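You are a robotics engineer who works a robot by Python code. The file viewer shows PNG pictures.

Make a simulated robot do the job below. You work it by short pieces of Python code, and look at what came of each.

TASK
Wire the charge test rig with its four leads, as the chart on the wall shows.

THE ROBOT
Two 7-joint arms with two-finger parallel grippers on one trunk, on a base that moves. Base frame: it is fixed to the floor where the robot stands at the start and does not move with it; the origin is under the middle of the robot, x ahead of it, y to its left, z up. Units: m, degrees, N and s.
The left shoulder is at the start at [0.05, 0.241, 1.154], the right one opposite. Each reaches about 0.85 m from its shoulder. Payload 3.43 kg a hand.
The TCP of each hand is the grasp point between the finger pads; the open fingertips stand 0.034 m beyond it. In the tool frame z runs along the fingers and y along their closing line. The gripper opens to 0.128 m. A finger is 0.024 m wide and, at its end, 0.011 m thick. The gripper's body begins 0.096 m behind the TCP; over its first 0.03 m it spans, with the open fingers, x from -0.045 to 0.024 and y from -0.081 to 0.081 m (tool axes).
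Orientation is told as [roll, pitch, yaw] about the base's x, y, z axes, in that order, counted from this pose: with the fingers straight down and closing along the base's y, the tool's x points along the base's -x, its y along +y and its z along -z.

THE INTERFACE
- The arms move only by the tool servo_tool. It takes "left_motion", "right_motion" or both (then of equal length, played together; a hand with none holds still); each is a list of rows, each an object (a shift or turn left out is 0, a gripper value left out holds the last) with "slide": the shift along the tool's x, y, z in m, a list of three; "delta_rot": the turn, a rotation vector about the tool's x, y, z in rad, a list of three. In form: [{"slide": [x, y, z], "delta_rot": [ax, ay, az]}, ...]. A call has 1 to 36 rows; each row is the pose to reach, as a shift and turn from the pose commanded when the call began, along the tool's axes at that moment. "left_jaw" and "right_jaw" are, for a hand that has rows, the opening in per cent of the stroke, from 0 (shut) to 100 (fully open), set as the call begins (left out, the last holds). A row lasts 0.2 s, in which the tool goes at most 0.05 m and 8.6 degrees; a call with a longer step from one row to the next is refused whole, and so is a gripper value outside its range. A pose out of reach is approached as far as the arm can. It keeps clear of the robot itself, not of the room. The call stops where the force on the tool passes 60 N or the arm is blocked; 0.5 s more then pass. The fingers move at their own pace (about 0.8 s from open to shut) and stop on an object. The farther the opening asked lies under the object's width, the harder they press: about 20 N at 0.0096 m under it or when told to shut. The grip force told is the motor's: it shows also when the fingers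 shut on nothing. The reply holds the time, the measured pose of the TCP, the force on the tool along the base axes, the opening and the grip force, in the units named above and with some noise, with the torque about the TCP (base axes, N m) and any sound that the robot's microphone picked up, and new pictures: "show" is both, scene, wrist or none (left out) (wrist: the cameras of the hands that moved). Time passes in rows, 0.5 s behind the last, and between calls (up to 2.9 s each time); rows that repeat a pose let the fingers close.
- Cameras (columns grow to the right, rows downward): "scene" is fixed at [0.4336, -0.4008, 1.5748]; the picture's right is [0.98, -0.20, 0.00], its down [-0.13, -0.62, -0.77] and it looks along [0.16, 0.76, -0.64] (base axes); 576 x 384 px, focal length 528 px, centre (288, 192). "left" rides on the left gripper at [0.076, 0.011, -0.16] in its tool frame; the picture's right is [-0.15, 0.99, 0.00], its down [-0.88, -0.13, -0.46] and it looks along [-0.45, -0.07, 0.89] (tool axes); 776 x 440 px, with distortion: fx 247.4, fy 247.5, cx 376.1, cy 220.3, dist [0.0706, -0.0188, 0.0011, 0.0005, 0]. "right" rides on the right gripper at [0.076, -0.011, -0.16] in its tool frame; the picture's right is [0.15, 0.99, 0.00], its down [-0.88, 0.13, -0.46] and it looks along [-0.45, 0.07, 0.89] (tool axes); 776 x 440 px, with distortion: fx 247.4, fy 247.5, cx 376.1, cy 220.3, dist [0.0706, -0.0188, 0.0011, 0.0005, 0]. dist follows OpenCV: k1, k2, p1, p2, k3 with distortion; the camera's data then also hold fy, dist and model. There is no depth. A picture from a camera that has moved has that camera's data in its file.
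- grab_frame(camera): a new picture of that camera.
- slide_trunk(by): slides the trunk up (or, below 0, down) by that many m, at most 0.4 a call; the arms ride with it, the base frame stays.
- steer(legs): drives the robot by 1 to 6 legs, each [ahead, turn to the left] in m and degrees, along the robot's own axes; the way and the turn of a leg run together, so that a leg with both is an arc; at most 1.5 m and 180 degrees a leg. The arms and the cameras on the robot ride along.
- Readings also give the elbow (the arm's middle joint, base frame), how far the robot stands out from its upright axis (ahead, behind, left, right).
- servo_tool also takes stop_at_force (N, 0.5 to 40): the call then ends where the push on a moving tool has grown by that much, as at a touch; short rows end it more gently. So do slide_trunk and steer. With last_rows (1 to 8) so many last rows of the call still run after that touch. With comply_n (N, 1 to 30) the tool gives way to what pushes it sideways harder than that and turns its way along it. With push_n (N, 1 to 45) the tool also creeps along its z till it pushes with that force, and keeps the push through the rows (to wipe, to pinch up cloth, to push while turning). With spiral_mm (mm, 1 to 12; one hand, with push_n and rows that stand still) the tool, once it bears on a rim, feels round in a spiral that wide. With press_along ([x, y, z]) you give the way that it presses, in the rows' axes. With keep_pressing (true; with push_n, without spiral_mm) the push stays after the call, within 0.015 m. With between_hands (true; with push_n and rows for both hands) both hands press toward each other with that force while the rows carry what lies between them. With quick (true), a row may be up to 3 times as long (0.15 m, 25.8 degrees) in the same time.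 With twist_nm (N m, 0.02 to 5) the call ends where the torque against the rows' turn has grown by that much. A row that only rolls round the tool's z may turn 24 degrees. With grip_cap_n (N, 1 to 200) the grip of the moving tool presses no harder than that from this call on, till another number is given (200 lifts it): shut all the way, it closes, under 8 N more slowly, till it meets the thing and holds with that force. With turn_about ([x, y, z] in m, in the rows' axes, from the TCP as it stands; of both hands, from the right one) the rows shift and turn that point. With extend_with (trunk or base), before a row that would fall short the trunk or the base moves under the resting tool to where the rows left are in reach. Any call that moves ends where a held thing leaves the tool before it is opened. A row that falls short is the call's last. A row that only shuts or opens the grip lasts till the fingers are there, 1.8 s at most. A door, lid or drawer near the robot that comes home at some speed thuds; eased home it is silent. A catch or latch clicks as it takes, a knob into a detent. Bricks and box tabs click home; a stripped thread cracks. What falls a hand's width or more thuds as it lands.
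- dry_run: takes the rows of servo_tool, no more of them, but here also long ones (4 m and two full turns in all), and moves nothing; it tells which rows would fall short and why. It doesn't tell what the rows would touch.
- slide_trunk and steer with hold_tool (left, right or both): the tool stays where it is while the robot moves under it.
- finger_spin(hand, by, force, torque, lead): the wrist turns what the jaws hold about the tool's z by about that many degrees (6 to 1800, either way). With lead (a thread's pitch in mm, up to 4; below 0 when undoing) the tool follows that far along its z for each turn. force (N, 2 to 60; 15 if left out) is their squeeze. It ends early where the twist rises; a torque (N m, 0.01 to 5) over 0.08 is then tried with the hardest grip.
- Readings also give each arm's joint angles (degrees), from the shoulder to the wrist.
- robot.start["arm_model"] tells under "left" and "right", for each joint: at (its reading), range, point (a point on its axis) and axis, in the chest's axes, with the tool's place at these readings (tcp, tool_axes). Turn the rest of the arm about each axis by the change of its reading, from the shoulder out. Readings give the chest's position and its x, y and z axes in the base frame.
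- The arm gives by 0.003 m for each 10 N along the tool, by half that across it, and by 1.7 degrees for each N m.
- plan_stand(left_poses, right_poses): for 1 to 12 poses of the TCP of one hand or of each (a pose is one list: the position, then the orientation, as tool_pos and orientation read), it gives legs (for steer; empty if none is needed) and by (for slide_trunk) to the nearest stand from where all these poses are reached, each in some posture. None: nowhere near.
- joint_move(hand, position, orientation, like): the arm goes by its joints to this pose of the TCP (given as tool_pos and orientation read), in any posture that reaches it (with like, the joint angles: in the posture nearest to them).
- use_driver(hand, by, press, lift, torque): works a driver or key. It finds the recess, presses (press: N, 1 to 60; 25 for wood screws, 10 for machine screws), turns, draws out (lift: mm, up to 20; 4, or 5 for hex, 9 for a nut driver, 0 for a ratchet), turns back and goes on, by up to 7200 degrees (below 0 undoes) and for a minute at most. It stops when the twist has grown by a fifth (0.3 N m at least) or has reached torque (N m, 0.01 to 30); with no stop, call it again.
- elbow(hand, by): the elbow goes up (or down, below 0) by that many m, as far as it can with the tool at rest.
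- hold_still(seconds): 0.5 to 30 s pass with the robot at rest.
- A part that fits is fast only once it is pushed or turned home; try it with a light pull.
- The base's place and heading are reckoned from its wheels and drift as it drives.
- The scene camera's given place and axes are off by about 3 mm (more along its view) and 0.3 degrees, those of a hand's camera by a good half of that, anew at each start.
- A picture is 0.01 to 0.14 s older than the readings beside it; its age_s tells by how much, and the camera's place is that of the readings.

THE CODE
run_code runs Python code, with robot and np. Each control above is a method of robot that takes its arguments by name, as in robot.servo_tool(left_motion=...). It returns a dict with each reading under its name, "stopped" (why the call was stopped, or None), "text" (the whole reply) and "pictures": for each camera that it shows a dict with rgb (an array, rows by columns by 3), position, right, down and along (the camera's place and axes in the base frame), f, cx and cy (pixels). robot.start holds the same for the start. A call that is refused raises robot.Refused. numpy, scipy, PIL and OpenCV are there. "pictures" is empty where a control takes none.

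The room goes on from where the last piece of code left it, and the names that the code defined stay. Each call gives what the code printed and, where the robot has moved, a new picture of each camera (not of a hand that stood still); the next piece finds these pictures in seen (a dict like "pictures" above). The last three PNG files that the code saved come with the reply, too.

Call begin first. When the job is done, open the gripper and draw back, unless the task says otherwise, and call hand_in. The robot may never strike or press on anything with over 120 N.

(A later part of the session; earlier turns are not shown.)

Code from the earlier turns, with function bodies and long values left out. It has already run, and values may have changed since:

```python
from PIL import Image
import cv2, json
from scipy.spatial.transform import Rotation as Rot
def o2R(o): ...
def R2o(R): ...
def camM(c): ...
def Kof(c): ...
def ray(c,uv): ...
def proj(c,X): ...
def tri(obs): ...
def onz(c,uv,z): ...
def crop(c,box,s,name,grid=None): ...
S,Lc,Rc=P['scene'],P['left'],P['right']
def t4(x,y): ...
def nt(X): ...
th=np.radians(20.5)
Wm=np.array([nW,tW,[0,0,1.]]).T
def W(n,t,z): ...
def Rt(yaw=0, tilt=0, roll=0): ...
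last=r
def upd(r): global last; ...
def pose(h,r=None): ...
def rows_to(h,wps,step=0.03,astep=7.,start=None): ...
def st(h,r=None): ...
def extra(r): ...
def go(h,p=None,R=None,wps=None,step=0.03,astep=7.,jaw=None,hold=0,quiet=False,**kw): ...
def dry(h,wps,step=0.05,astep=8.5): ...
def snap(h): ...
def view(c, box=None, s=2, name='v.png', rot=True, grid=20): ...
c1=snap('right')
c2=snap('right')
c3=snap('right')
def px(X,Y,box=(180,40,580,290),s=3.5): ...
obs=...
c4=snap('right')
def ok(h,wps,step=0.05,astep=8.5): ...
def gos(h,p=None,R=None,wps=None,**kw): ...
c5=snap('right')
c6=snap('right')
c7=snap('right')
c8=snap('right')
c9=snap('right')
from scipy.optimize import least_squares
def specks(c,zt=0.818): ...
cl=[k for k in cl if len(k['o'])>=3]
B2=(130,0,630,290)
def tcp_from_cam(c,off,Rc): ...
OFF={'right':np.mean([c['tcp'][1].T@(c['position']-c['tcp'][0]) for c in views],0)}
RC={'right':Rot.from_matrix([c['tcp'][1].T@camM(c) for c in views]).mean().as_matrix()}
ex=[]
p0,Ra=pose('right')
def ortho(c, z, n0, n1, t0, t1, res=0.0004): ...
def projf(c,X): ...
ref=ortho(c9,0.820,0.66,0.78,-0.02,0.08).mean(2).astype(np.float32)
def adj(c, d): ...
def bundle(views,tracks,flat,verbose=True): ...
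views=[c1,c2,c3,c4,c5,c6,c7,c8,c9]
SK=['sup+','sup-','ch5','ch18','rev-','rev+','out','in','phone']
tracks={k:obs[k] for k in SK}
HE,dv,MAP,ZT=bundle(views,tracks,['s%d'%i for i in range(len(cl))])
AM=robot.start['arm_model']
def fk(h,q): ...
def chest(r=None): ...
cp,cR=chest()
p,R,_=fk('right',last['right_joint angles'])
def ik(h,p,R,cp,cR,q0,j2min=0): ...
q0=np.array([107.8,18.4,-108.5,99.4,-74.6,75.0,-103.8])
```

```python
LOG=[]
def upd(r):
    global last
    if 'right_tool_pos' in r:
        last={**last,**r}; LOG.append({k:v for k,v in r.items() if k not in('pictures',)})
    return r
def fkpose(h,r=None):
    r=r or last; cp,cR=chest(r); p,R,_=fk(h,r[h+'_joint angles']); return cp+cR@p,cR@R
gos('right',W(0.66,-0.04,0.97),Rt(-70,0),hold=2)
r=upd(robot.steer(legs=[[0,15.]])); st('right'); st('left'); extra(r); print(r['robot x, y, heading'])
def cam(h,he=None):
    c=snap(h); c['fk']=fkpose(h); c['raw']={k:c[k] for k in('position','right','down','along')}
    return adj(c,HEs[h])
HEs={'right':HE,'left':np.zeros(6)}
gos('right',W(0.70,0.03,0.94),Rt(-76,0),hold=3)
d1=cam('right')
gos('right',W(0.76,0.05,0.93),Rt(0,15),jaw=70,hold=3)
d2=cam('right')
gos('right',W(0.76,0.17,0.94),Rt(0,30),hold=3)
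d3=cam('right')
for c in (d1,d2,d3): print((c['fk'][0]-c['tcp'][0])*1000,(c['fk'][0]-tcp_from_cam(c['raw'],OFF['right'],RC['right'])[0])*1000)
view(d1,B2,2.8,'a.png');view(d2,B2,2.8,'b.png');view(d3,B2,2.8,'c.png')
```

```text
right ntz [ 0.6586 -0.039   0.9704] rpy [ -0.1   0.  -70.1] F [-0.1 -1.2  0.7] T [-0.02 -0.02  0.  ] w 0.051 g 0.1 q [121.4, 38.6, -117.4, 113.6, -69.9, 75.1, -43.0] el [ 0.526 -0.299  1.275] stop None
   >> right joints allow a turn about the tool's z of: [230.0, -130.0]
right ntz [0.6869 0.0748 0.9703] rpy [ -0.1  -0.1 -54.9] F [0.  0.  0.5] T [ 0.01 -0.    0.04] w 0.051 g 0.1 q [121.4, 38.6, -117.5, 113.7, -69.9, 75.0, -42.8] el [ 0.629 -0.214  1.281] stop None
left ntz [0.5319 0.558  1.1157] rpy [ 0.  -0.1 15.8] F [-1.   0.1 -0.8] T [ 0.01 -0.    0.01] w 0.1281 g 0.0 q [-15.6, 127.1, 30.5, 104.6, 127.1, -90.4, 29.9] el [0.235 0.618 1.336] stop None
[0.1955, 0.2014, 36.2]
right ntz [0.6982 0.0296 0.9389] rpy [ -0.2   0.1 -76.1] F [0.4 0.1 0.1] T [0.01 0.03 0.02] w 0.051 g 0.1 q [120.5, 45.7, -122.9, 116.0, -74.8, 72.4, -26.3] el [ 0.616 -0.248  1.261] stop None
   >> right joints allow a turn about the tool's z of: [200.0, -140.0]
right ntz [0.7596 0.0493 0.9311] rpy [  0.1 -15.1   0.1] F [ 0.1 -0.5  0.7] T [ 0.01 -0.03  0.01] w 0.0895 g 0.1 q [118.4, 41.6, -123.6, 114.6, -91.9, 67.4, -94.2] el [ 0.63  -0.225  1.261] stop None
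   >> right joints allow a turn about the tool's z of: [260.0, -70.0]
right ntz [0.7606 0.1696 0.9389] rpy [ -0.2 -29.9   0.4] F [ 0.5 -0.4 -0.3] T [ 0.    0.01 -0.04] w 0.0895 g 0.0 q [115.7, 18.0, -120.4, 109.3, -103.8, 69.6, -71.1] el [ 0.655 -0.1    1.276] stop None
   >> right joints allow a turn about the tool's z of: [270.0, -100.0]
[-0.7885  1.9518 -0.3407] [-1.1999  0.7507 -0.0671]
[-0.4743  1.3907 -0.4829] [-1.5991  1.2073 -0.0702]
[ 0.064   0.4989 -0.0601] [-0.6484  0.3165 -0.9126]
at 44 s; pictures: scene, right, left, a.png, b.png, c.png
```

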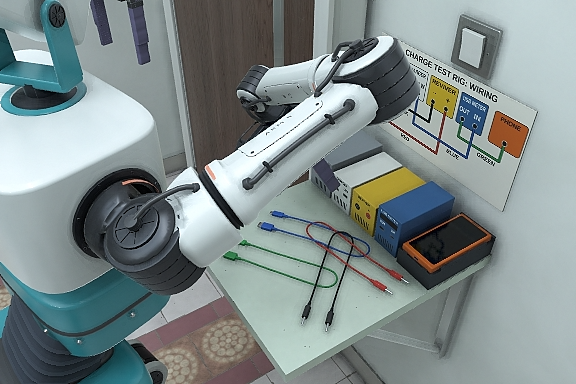

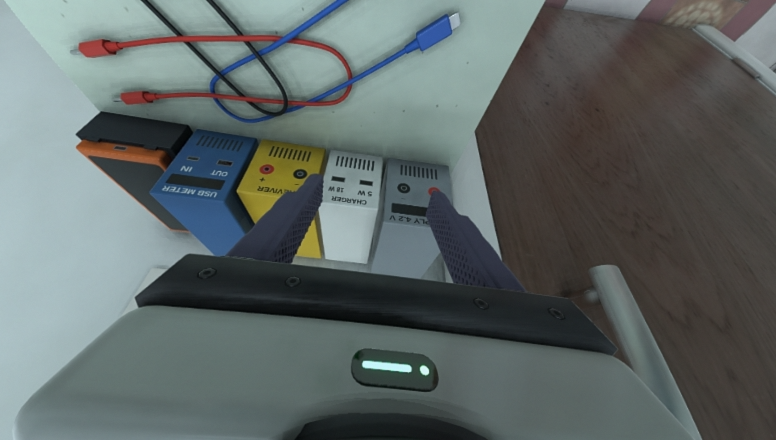

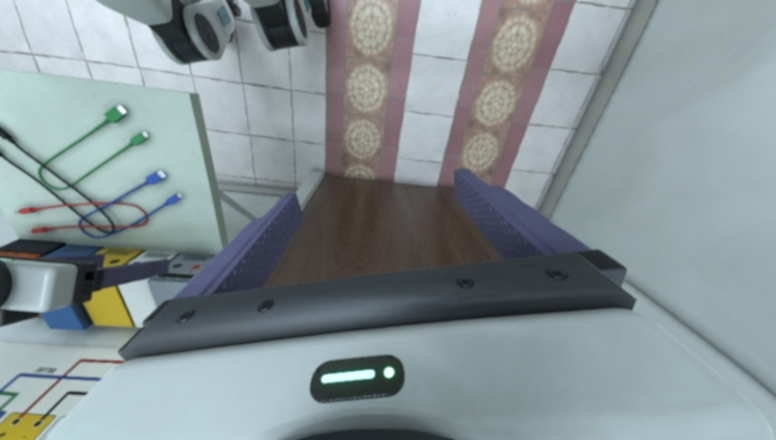

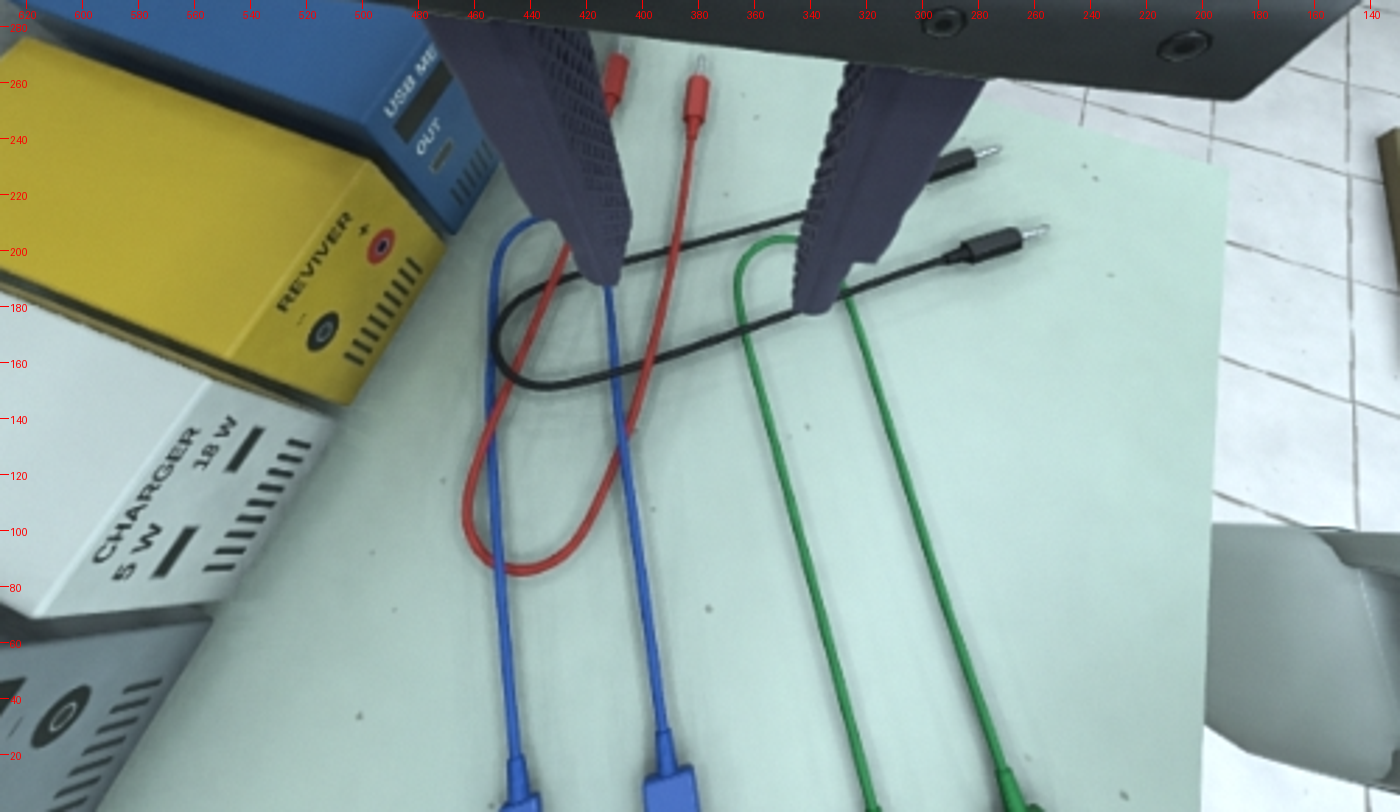

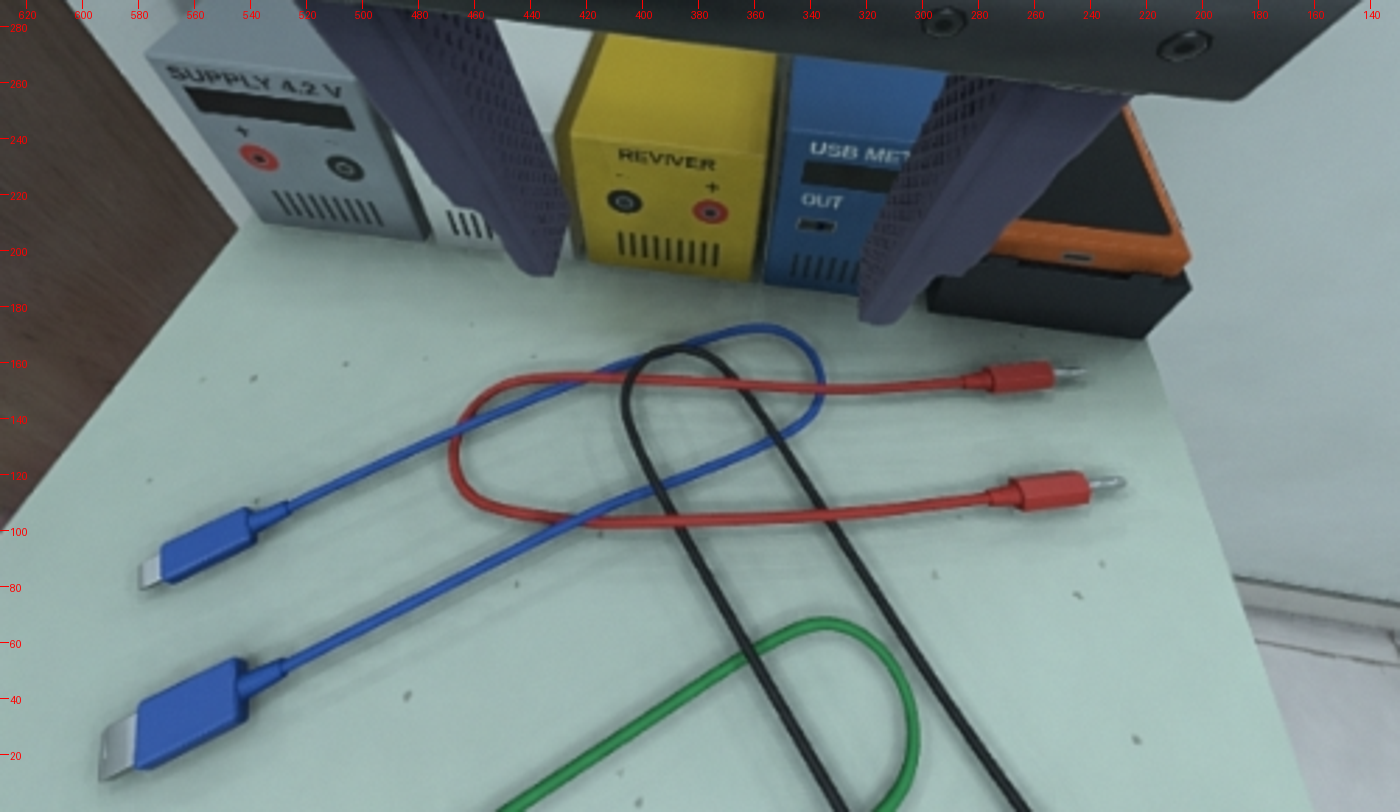

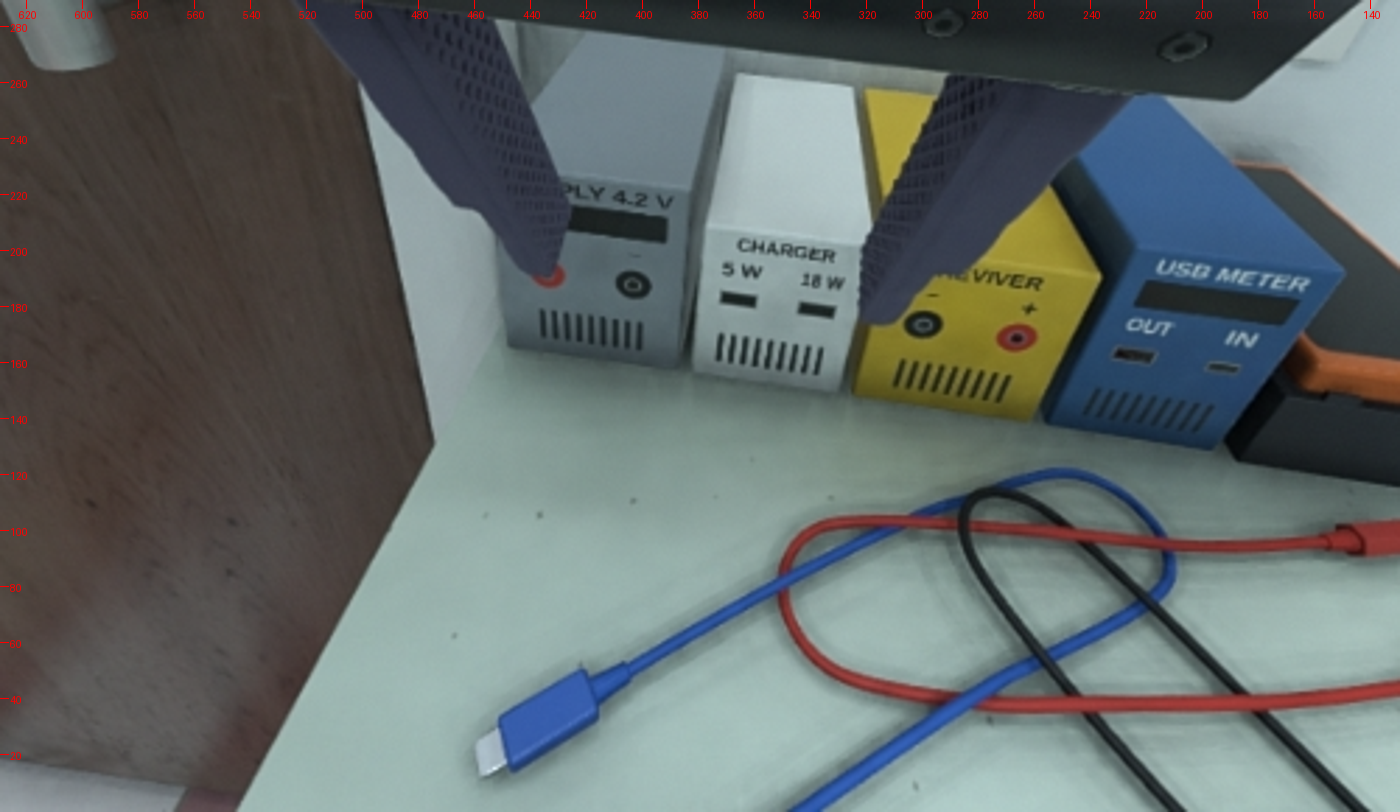

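```python
def q2(X,Y): return px(X,Y,B2,2.8)
new={'rev+':[(d1,q2(380,246)),(d2,q2(710,212)),(d3,q2(1017,338))],'rev-':[(d1,q2(323,332)),(d2,q2(624,202)),(d3,q2(923,324))],
'ch18':[(d1,q2(244,450)),(d3,q2(817,311))],'ch5':[(d1,q2(175,552)),(d3,q2(738,299))],'sup-':[(d1,q2(62,717)),(d2,q2(345,168)),(d3,q2(633,285))],
'sup+':[(d2,q2(258,158))],'out':[(d1,q2(442,157)),(d2,q2(816,225)),(d3,q2(1133,355))],'in':[(d3,q2(1222,367))],'phone':[(d2,q2(1077,257))]}
for c in (d1,d2,d3):
    for uv,X in specks(c,ZT):
        ks=[k for k in MAP if k[0]=='s' and k[1].isdigit()]
        dd=[np.linalg.norm(nt(MAP[k])-X) for k in ks]; j=int(np.argmin(dd))
        if dd[j]<0.0065: new.setdefault(ks[j],[]).append((c,uv)); print(ks[j],((X-nt(MAP[ks[j]]))*1000).round(1),end='; ')
    print()
DV=[d1,d2,d3]; ctr=W(.75,.05,0)
def pl(x,X): return Rot.from_euler('z',x[2]).apply(X-ctr)+ctr+np.array([x[0],x[1],0])
def f(x):
    dv=x[3:].reshape(3,6); out=[(dv[:,:3]/.0006).ravel(),(dv[:,3:]/.0012).ravel()]
    for k,o in new.items():
        for c,uv in o:
            i=[id(v) for v in DV].index(id(c)); out.append((projf(adj(c,dv[i]),pl(x,MAP[k]))[0]-uv)/.3)
    return np.concatenate(out)
s=least_squares(f,np.zeros(21),x_scale=1e-3,loss='soft_l1',f_scale=2); print(s.x[:3]*[1000,1000,57.3],(s.x[3:].reshape(3,6)*1000).round(1),np.sqrt(np.mean(s.fun[18:]**2))*.3)
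MAP_old=MAP; xreg=s.x[:3]; MAP={k:pl(xreg,v) for k,v in MAP_old.items()}
for c,d in zip(DV,s.x[3:].reshape(3,6)): c.update(adj(c,d))
a=np.array([nt(MAP[k]) for k in SK[1:]]); sl=np.polyfit(a[:,1],a[:,0],1); print(sl)
th=th-np.arctan(sl[0]); print(np.degrees(th))
nW=np.array([np.cos(th),np.sin(th),0]); tW=np.array([-np.sin(th),np.cos(th),0]); Wm=np.array([nW,tW,[0,0,1.]]).T
for k in SK: print(k,nt(MAP[k]))
```

```text
s10 [ 0.3  2.  -0. ]; s2 [ 0.7  1.6 -0. ]; s11 [ 0.4  2.2 -0. ]; s0 [ 0.9  1.4 -0. ]; s4 [ 1.5  1.9 -0. ]; s3 [1.5 1.5 0. ]; s6 [1.7 1.6 0. ]; 
s1 [1.7 0.8 0. ]; s2 [ 0.8  0.8 -0. ]; s3 [1.7 1.  0. ]; s4 [ 1.3  1.1 -0. ]; s6 [1.9 1.  0. ]; s7 [ 0.1  0.5 -0. ]; s8 [0.1 0.8 0. ]; s9 [0.1 0.6 0. ]; s10 [ 0.3  1.1 -0. ]; 
s5 [ 0.3  1.9 -0. ]; s4 [ 0.9  1.1 -0. ]; s6 [1.3 0.7 0. ]; s7 [-0.4  2.2 -0. ]; s8 [-0.4  2.4  0. ]; s9 [-0.4  2.3  0. ]; s10 [-0.2  2.3 -0. ]; s11 [-0.3  2.4 -0. ]; 
[-0.0443  2.2859  0.2769] [[-0.2 -0.1  0.2  0.7 -0.   0.5]
 [ 0.5 -0.  -0.2  0.1  1.4  0.8]
 [-0.4 -0.4  0.8 -0.6  0.9  0.8]] 0.16492904944641343
[-0.0224  0.8191]
21.7807874112544
sup+ [0.8175 0.2162 0.8651]
sup- [0.819  0.1828 0.864 ]
ch5 [0.8187 0.1416 0.8642]
ch18 [0.8189 0.1116 0.8643]
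rev- [0.8193 0.0718 0.8642]
rev+ [0.8188 0.0379 0.8646]
out [ 0.819  -0.0033  0.8644]
in [ 0.8192 -0.0333  0.8644]
phone [ 0.8187 -0.0992  0.8651]
at 44 s; pictures: none, as the robot has not moved
```

```python
from PIL import ImageDraw
NF=0.819; ZS=0.8644
SOCK={'sup+':0.2166,'sup-':0.1828,'ch18':0.1116,'rev-':0.0718,'rev+':0.0379,'out':-0.0033,'in':-0.0333,'phone':-0.0992}
CMD={h:[*pose(h),1.] for h in('left','right')}
def go(h,p=None,R=None,wps=None,step=0.03,astep=7.,jaw=None,hold=0,quiet=False,free=True,**kw):
    wps=wps or [(p,R)]; p0,Ra,v=CMD[h]
    rows=rows_to(h,wps,step,astep,start=(p0,Ra)); rows+=[rows[-1]]*hold
    assert len(rows)<=36,len(rows)
    a={h+'_motion':rows}
    if jaw is not None: a[h+'_jaw']=jaw
    r=upd(robot.servo_tool(**a,**kw))
    pt=p0+Ra@np.array(rows[-1]['slide']); Rn=Ra@Rot.from_rotvec(rows[-1]['delta_rot']).as_matrix()
    pm,Rm=pose(h)
    if r['stopped'] or any(k in kw for k in('push_n','comply_n')) or np.linalg.norm(pm-pt)>0.004: CMD[h]=[pm,Rm,1.]
    elif free:
        v+=0.03+0.5*np.linalg.norm(pt-p0); K=v/(v+1)
        CMD[h]=[pt+K*(pm-pt),Rn@Rot.from_rotvec(K*Rot.from_matrix(Rn.T@Rm).as_rotvec()).as_matrix(),v*(1-K)]
    else: CMD[h]=[pt,Rn,v]
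    if not quiet: st(h); extra(r)
    return r
def extra(r):
    ks=('time_s','left_','right_','trunk travel','robot x','stands out','chest ','right joints allow','left joints allow')
    for l in r['text'].split('\n'):
        if not l.startswith(ks): print('   >>',l)
CO={'right':OFF['right']+RC['right']@HE[:3]}; CR={'right':RC['right']@Rot.from_rotvec(HE[3:]).as_matrix()}
def camat(c,p,R,h='right'):
    M=R@CR[h]; return {**c,'position':p+R@CO[h],'right':M[:,0],'down':M[:,1],'along':M[:,2]}
def toolcam(c,h='right'): return camat(c,np.zeros(3),np.eye(3),h)
def top(c,z,n0,n1,t0,t1,res=0.0001,name='a.png',g=0.005,marks=()):
    im=Image.fromarray(ortho(c,z,n0,n1,t0,t1,res)); d=ImageDraw.Draw(im)
    for n in np.arange(np.ceil(n0/g)*g,n1,g): Y=(n1-n)/res; d.line([(0,Y),(10,Y)],fill='red'); d.text((12,Y-5),'%.3f'%n,fill='red')
    for t in np.arange(np.ceil(t0/g)*g,t1,g): X=(t1-t)/res; d.line([(X,0),(X,10)],fill='red'); d.text((X-14,12),'%.3f'%t,fill='red')
    for n,t in marks: X,Y=(t1-t)/res,(n1-n)/res; d.line([(X-6,Y),(X+6,Y)],fill='yellow'); d.line([(X,Y-6),(X,Y+6)],fill='yellow')
    im.save(name); return im
def overlay(c,pts,box,s,name,lines=()):
    im=view(c,box,s,None); d=ImageDraw.Draw(im)
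    def D(X): u=projf(c,X)[0]; return ((box[2]-u[0]-.5)*s,(box[3]-u[1]-.5)*s)
    for X in pts: x,y=D(X); d.line([(x-6,y),(x+6,y)],fill='yellow'); d.line([(x,y-6),(x,y+6)],fill='yellow')
    for a,b in lines: d.line([D(a),D(b)],fill='cyan')
    im.save(name)
w=0.051/2
overlay(toolcam(c9),[np.array([x,y,z]) for x in(-.012,.012) for y in(-w,w) for z in(.034,0)],(290,150,470,280),7,'b.png')
top(d2,ZT+.0045,0.73,0.83,-0.14,-0.02)
```

```text
at 44 s; pictures: b.png, a.png
```

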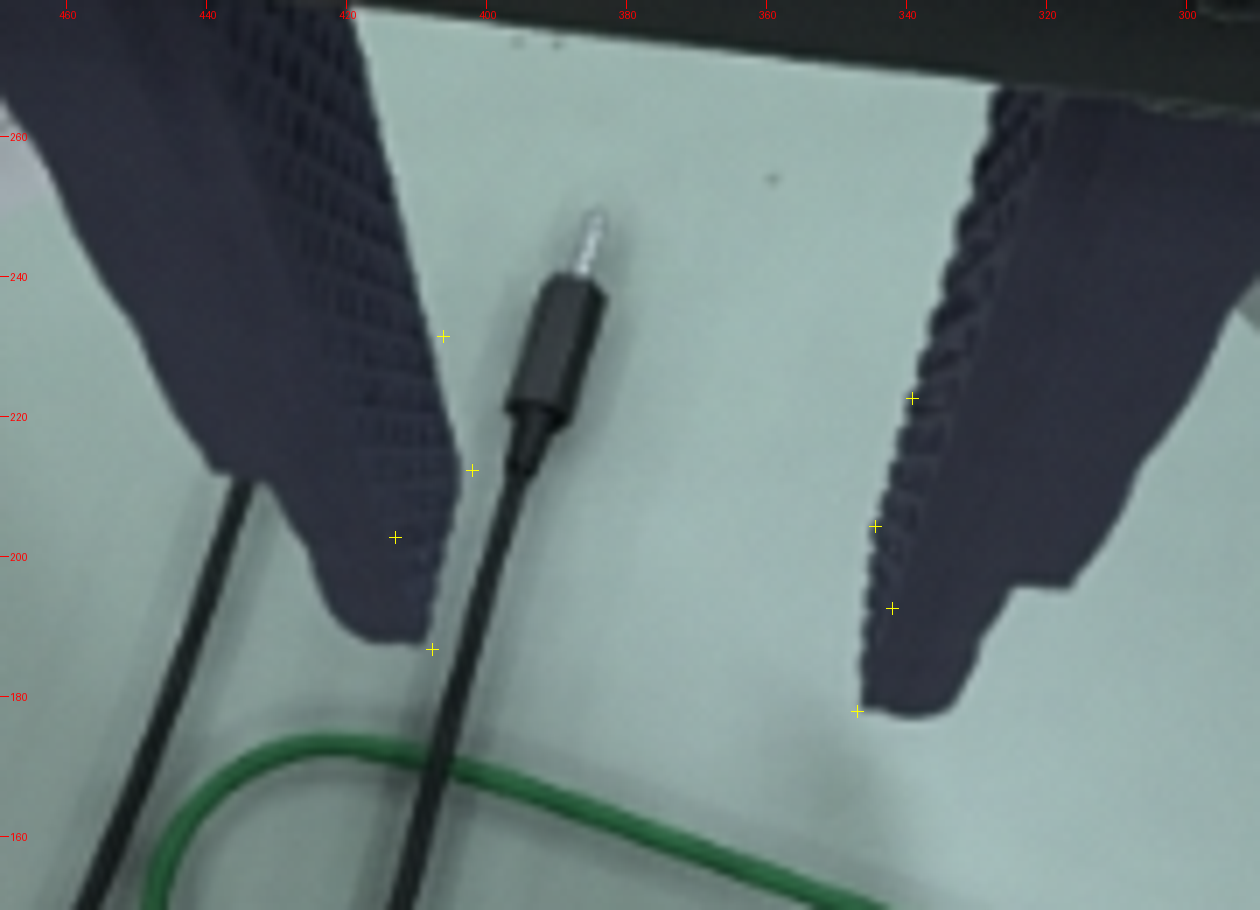

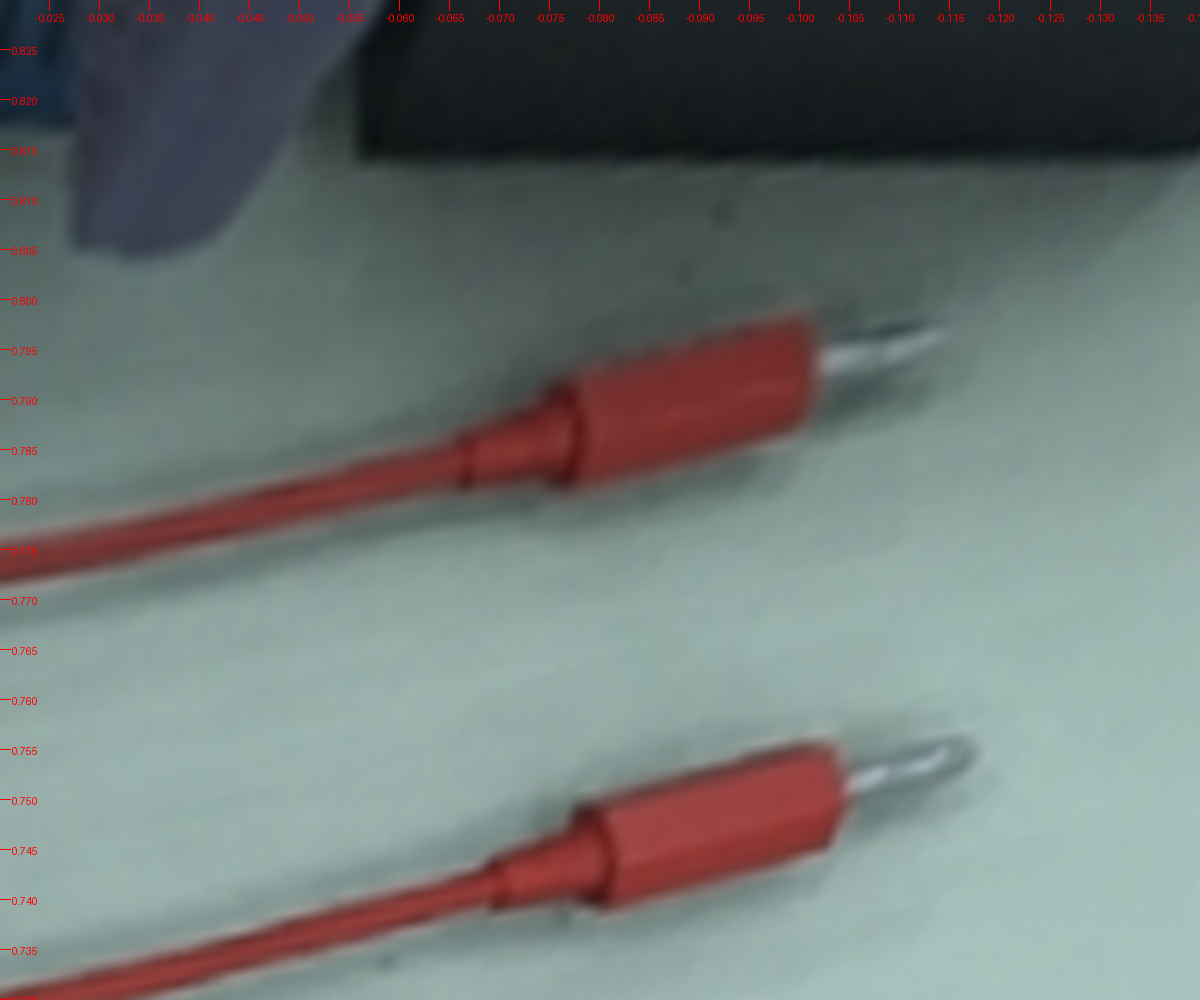

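```python
def hd(yaw): a=np.radians(yaw); return np.array([np.cos(a),np.sin(a),0])
def ok(h,wps,step=0.05,astep=8.5):
    rows=rows_to(h,wps,step,astep,start=CMD[h][:2])
    if len(rows)>36: rows=[rows[int(i)] for i in np.linspace(0,len(rows)-1,36)]
    t=robot.dry_run(**{h+'_motion':rows})['text']
    if 'every row is in reach' not in t: print('DRY:',t); return False
    return True
def look(h='right'):
    c=cam(h); c['cmd']=(CMD[h][0].copy(),CMD[h][1].copy()); return camat(c,*c['cmd'],h)
def along_view(c,ctr,yaw,z,name='a.png',L=0.04,Wd=0.03,res=0.00008,marks=()):
    # top view of plane z about ctr (n,t), heading up; rulers in mm
    u=hd(yaw); v=hd(yaw+90)
    a=np.arange(L,-L,-res); b=np.arange(Wd,-Wd,-res); A,Bb=np.meshgrid(a,b,indexing='ij')
    X=(np.array([ctr[0],ctr[1],z])+A[...,None]*u+Bb[...,None]*v).reshape(-1,3)@Wm.T
    uv=projf(c,X).reshape(len(a),len(b),2).astype(np.float32)
    im=cv2.remap(c['rgb'],uv[...,0],uv[...,1],cv2.INTER_CUBIC)
    im=Image.fromarray((255*(im/255.)**0.7).astype(np.uint8)); d=ImageDraw.Draw(im)
    for k in range(-int(L*1000)+5,int(L*1000),5): Y=(L-k/1000)/res; d.line([(0,Y),(10,Y)],fill='red'); d.text((12,Y-5),str(k),fill='red')
    for k in range(-int(Wd*1000)+5,int(Wd*1000),5): X=(Wd-k/1000)/res; d.line([(X,0),(X,10)],fill='red'); d.text((X-5,12),str(k),fill='red')
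    for k in range(-int(L*1000)+5,int(L*1000),5): Y=(L-k/1000)/res; d.line([(Wd/res-4,Y),(Wd/res+4,Y)],fill='yellow'); d.line([(Wd/res,Y-4),(Wd/res,Y+4)],fill='yellow')
    if name: im.save(name)
    return im
yaw=-73.6; front=np.array([0.751,-0.103,0]); g=front-0.0155*hd(yaw)
gos('right',wps=[(W(0.72,0.05,0.95),Rt(-20,0)),(W(g[0],g[1],0.93),Rt(yaw,0)),(W(g[0],g[1],ZT+.034+.02),None)],jaw=18,hold=3)
c=look(); along_view(c,g,yaw,ZT+.0045); print(nt(CMD['right'][0]))
```

```text
right ntz [ 0.7448 -0.0859  0.8729] rpy [  0.2   0.1 -73.7] F [0.2 0.3 0.5] T [-0.    0.02  0.  ] w 0.0235 g 0.1 q [111.5, 61.1, -124.8, 109.9, -85.5, 71.6, -46.8] el [ 0.582 -0.322  1.199] stop None
[ 0.7456 -0.0869  0.8731]
at 48 s; pictures: scene, right, a.png
```

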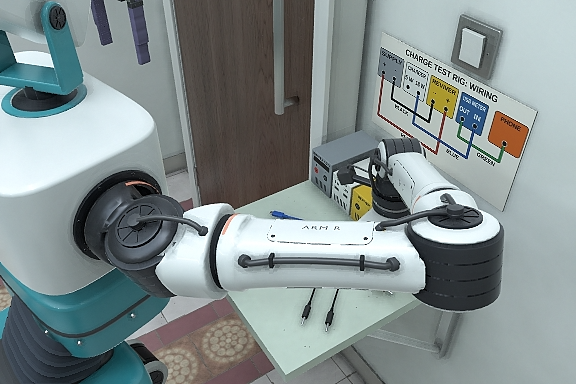

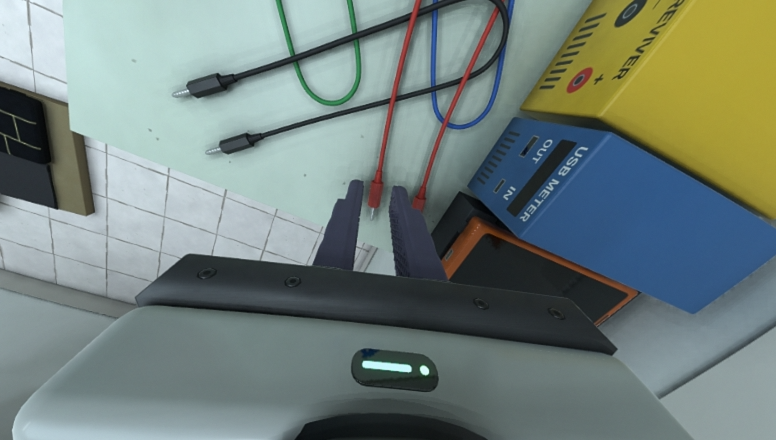

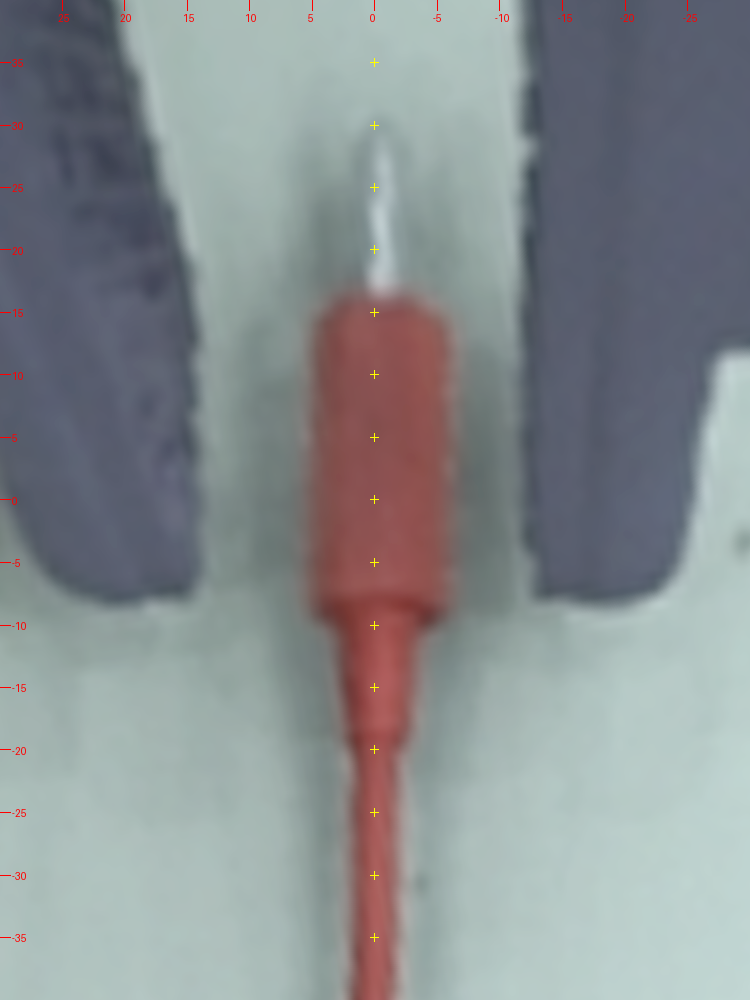

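```python
g=g-0.0008*hd(yaw)-0.0006*hd(yaw+90)
go('right',W(g[0],g[1],ZT+.034+.005),Rt(yaw,0),hold=2)
r=go('right',W(g[0],g[1],ZT+.034-.003),None,step=0.0005,stop_at_force=3)
print(nt(fkpose('right')[0]))
r=upd(robot.hold_still(seconds=1)); st('right')
```

```text
right ntz [ 0.7467 -0.0878  0.8585] rpy [  0.1   0.1 -73.7] F [ 0.  -0.2  0.5] T [ 0.    0.03 -0.01] w 0.0235 g 0.0 q [106.6, 61.5, -122.3, 109.3, -88.2, 70.7, -46.6] el [ 0.584 -0.325  1.194] stop None
right ntz [ 0.7456 -0.0882  0.8534] rpy [  0.1   0.1 -73.7] F [ 0.9 -0.5  0.7] T [-0.03  0.03 -0.04] w 0.0239 g 0.6 q [106.0, 61.3, -122.3, 109.0, -88.6, 70.2, -46.5] el [ 0.584 -0.324  1.188] stop stopped in row 16 (right hand): the force on the tool changed by as much as was asked; the commanded pose now lies on the row's line, as far along as the tool got
   >> stopped in row 16 (right hand): the force on the tool changed by as much as was asked; the commanded pose now lies on the row's line, as far along as the tool got
[ 0.7466 -0.0896  0.8531]
right ntz [ 0.7457 -0.0882  0.8534] rpy [  0.2   0.1 -73.7] F [ 0.3 -0.2 -0.8] T [0.02 0.01 0.03] w 0.0235 g 0.0 q [106.0, 61.4, -122.3, 109.1, -88.6, 70.2, -46.5] el [ 0.584 -0.324  1.188] stop None
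at 54 s; pictures: scene, right
```

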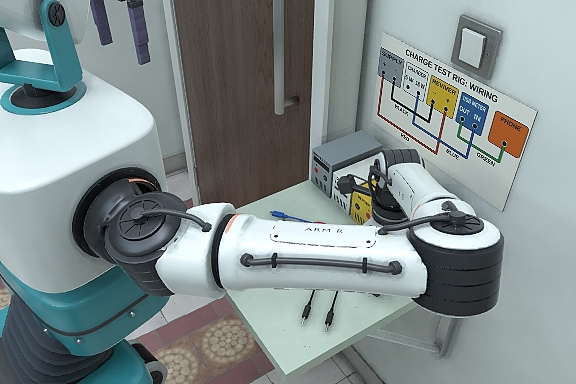

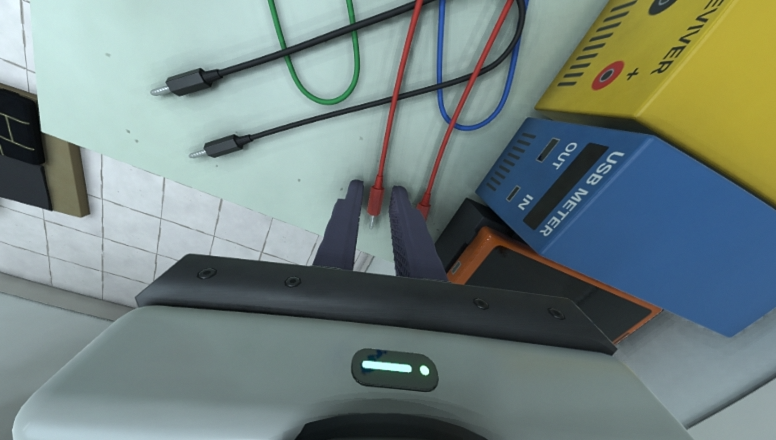

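```python
def inhand(c,zp=0.0295,name='a.png',h='right',L=0.045,Wd=0.025,res=0.00008):
    # view in the tool frame on the plane z=zp; up = -x (plug heading), left = +y
    ct=toolcam(c,h); a=np.arange(L,-L+.015,-res); b=np.arange(Wd,-Wd,-res); A,Bb=np.meshgrid(a,b,indexing='ij')
    X=np.stack([-A,Bb,np.full_like(A,zp)],-1).reshape(-1,3)
    uv=projf(ct,X).reshape(len(a),len(b),2).astype(np.float32)
    im=cv2.remap(c['rgb'],uv[...,0],uv[...,1],cv2.INTER_CUBIC)
    im=Image.fromarray((255*(im/255.)**0.7).astype(np.uint8)); d=ImageDraw.Draw(im)
    for k in range(-int(L*1000)+5,int(L*1000),5): Y=(L-k/1000)/res; d.line([(0,Y),(10,Y)],fill='red'); d.text((12,Y-5),str(k),fill='red'); d.line([(Wd/res-3,Y),(Wd/res+3,Y)],fill='yellow')
    for k in range(-int(Wd*1000)+5,int(Wd*1000),5): X=(Wd-k/1000)/res; d.line([(X,0),(X,10)],fill='red'); d.text((X-5,12),str(k),fill='red')
    if name: im.save(name)
    return im
def side(ims,name):
    o=Image.new('RGB',(sum(i.size[0] for i in ims),max(i.size[1] for i in ims))); x=0
    for i in ims: o.paste(i,(x,0)); x+=i.size[0]
    o.save(name)
def rel(h,d,**kw): return go(h,CMD[h][0]+W(*d),None,**kw)
rel('right',(0,0,0.0005),hold=1)
ca=look()
rel('right',(0,0,0),jaw=0,hold=4)
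cb=look()
side([inhand(ca,name=None),inhand(cb,name=None)],'a.png')
```

```text
right ntz [ 0.7457 -0.0882  0.8534] rpy [  0.2   0.1 -73.7] F [0.2 0.5 0.7] T [0.01 0.02 0.02] w 0.0235 g 0.1 q [106.0, 61.4, -122.3, 109.1, -88.6, 70.2, -46.5] el [ 0.584 -0.324  1.188] stop None
right ntz [ 0.7457 -0.0882  0.8534] rpy [  0.2   0.1 -73.7] F [-1.  -0.6  1.4] T [0.01 0.01 0.07] w 0.0103 g 20.5 q [106.0, 61.4, -122.3, 109.1, -88.6, 70.2, -46.5] el [ 0.584 -0.324  1.188] stop None
at 56 s; pictures: scene, right, a.png
```

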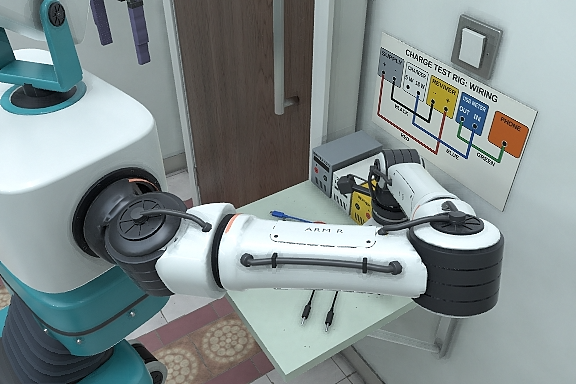

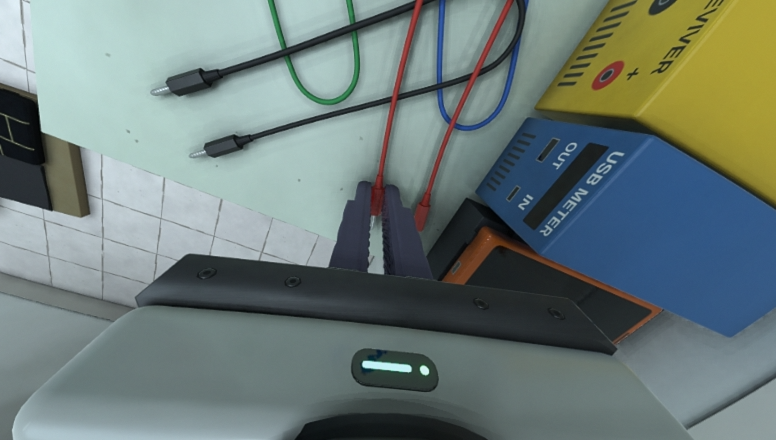

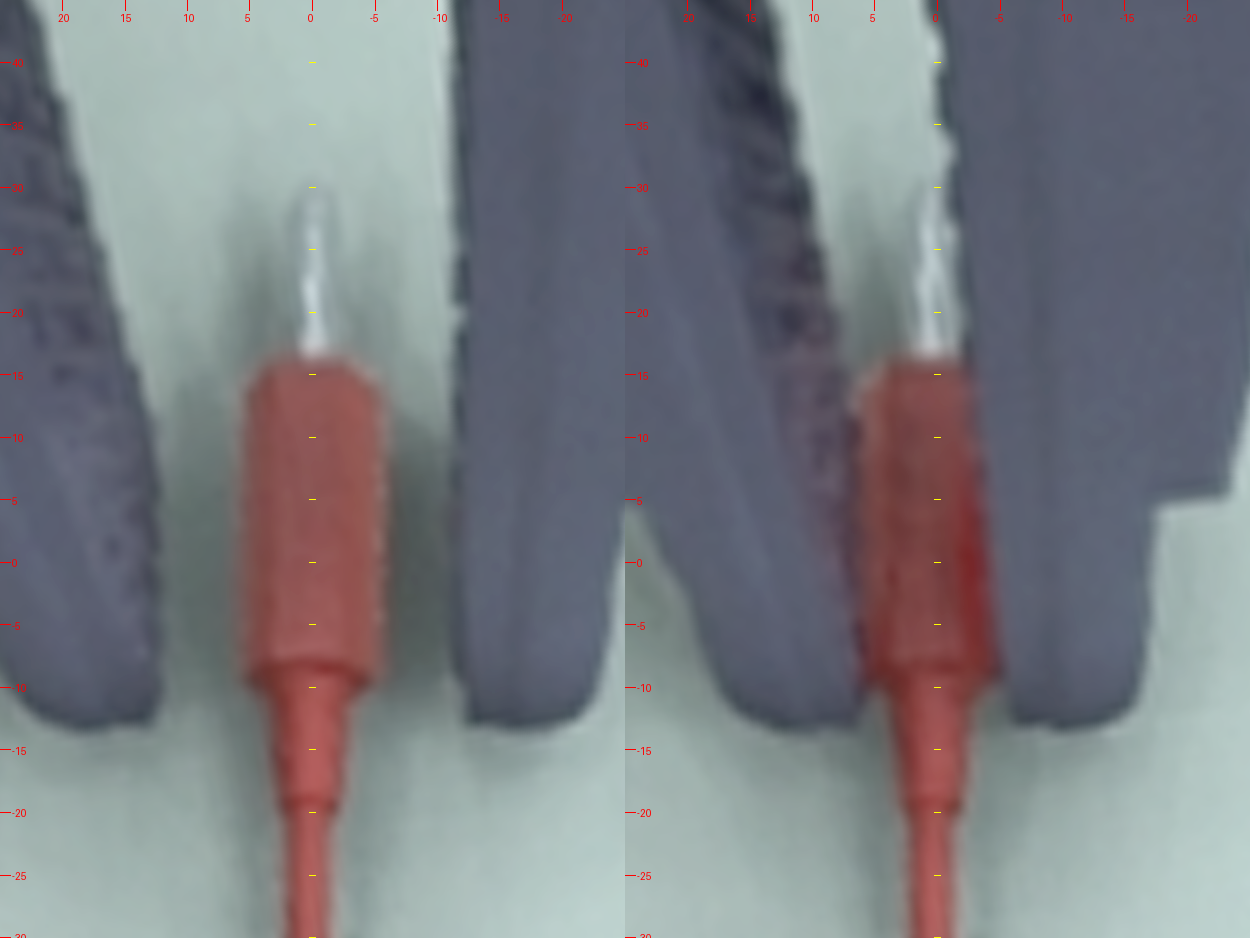

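```python
gos('right',wps=[(W(0.745,-0.08,0.91),None),(W(0.72,0.0,0.93),Rt(-50,0))],step=0.012,astep=5,hold=1)
c=look(); inhand(c,name='a.png')
```

```text
right ntz [ 0.7205 -0.0008  0.9303] rpy [ -0.3  -0.3 -50.4] F [-0.8  0.6  0.6] T [-0.02  0.03 -0.03] w 0.0103 g 20.0 q [111.5, 49.6, -114.5, 112.5, -80.1, 78.2, -56.2] el [ 0.62  -0.274  1.225] stop None
at 59 s; pictures: scene, right, a.png
```

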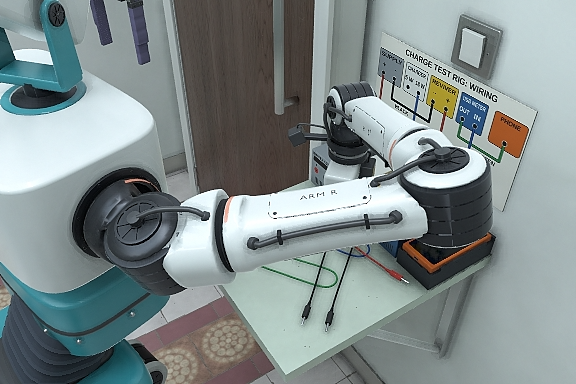

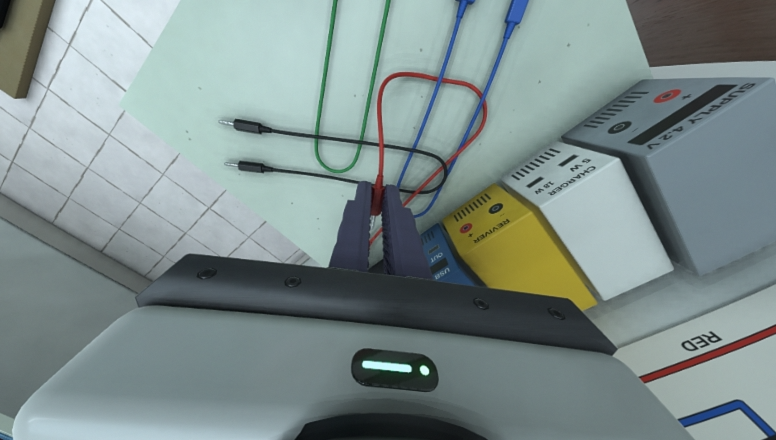

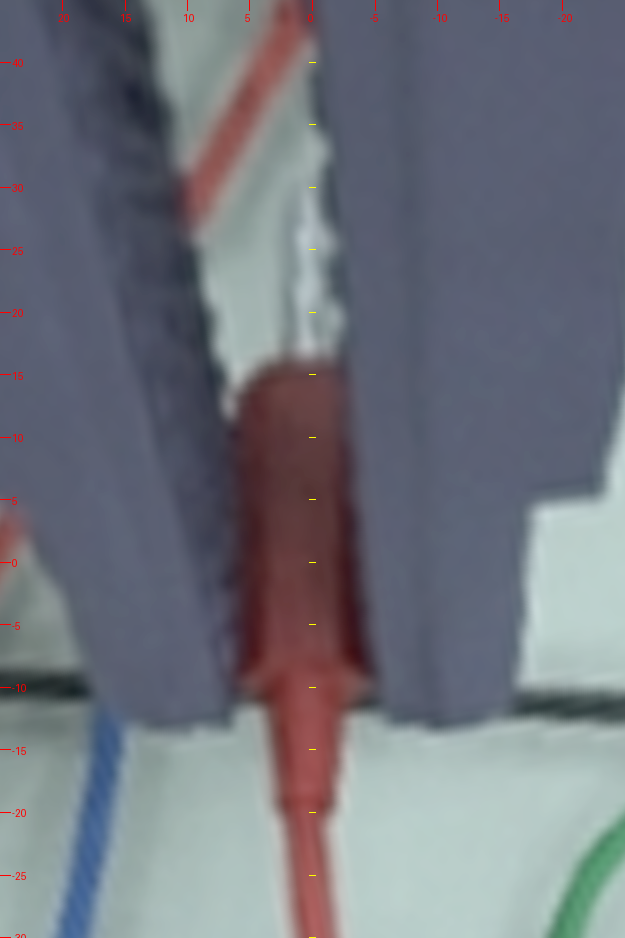

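```python
def face(c,t0,t1,z0=0.82,z1=0.91,n=None,res=0.0001,name='a.png',marks=()):
    n=NF if n is None else n
    zs=np.arange(z1,z0,-res); ts=np.arange(t1,t0,-res); Z,Tt=np.meshgrid(zs,ts,indexing='ij')
    X=np.stack([np.full_like(Z,n),Tt,Z],-1).reshape(-1,3)@Wm.T
    uv=projf(c,X).reshape(len(zs),len(ts),2).astype(np.float32)
    im=cv2.remap(c['rgb'],uv[...,0],uv[...,1],cv2.INTER_CUBIC)
    im=Image.fromarray((255*(im/255.)**0.7).astype(np.uint8)); d=ImageDraw.Draw(im); g=.005
    for z in np.arange(np.ceil(z0/g)*g,z1,g): Y=(z1-z)/res; d.line([(0,Y),(10,Y)],fill='red'); d.text((12,Y-5),'%.3f'%z,fill='red')
    for t in np.arange(np.ceil(t0/g)*g,t1,g): X=(t1-t)/res; d.line([(X,0),(X,10)],fill='red'); d.text((X-14,12),'%.3f'%t,fill='red')
    for t,z in list(marks)+[(t,ZS) for t in SOCK.values()]: X,Y=(t1-t)/res,(z1-z)/res; d.line([(X-8,Y),(X+8,Y)],fill='yellow'); d.line([(X,Y-8),(X,Y+8)],fill='yellow')
    if name: im.save(name)
    return im
TIP=np.array([-0.030,0.0005,0.029])
def tcp_for(tipW,R): return tipW-R@TIP
def tip(h='right',meas=False):
    p,R=pose(h) if meas else CMD[h][:2]; return nt(p+R@TIP)
R=Rt(0,0); k='sup+'
gos('right',wps=[(W(0.73,0.12,0.925),Rt(-20,0)),(W(0.755,0.21,0.91),R),(tcp_for(W(NF-.015,SOCK[k],ZS),R),R)],step=0.012,astep=5,hold=3)
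c=look(); print(tip())
side([inhand(c,name=None),face(c,SOCK[k]-.045,SOCK[k]+.025,name=None)],'a.png')
```

```text
right ntz [0.7747 0.2163 0.8933] rpy [-0.   0.2  0. ] F [0.2 1.1 0.2] T [0.   0.01 0.02] w 0.0103 g 19.7 q [97.0, 8.9, -106.2, 69.5, -77.9, 78.5, -107.1] el [ 0.672 -0.059  1.187] stop None
[0.8042 0.2167 0.8643]
at 64 s; pictures: scene, right, a.png
```

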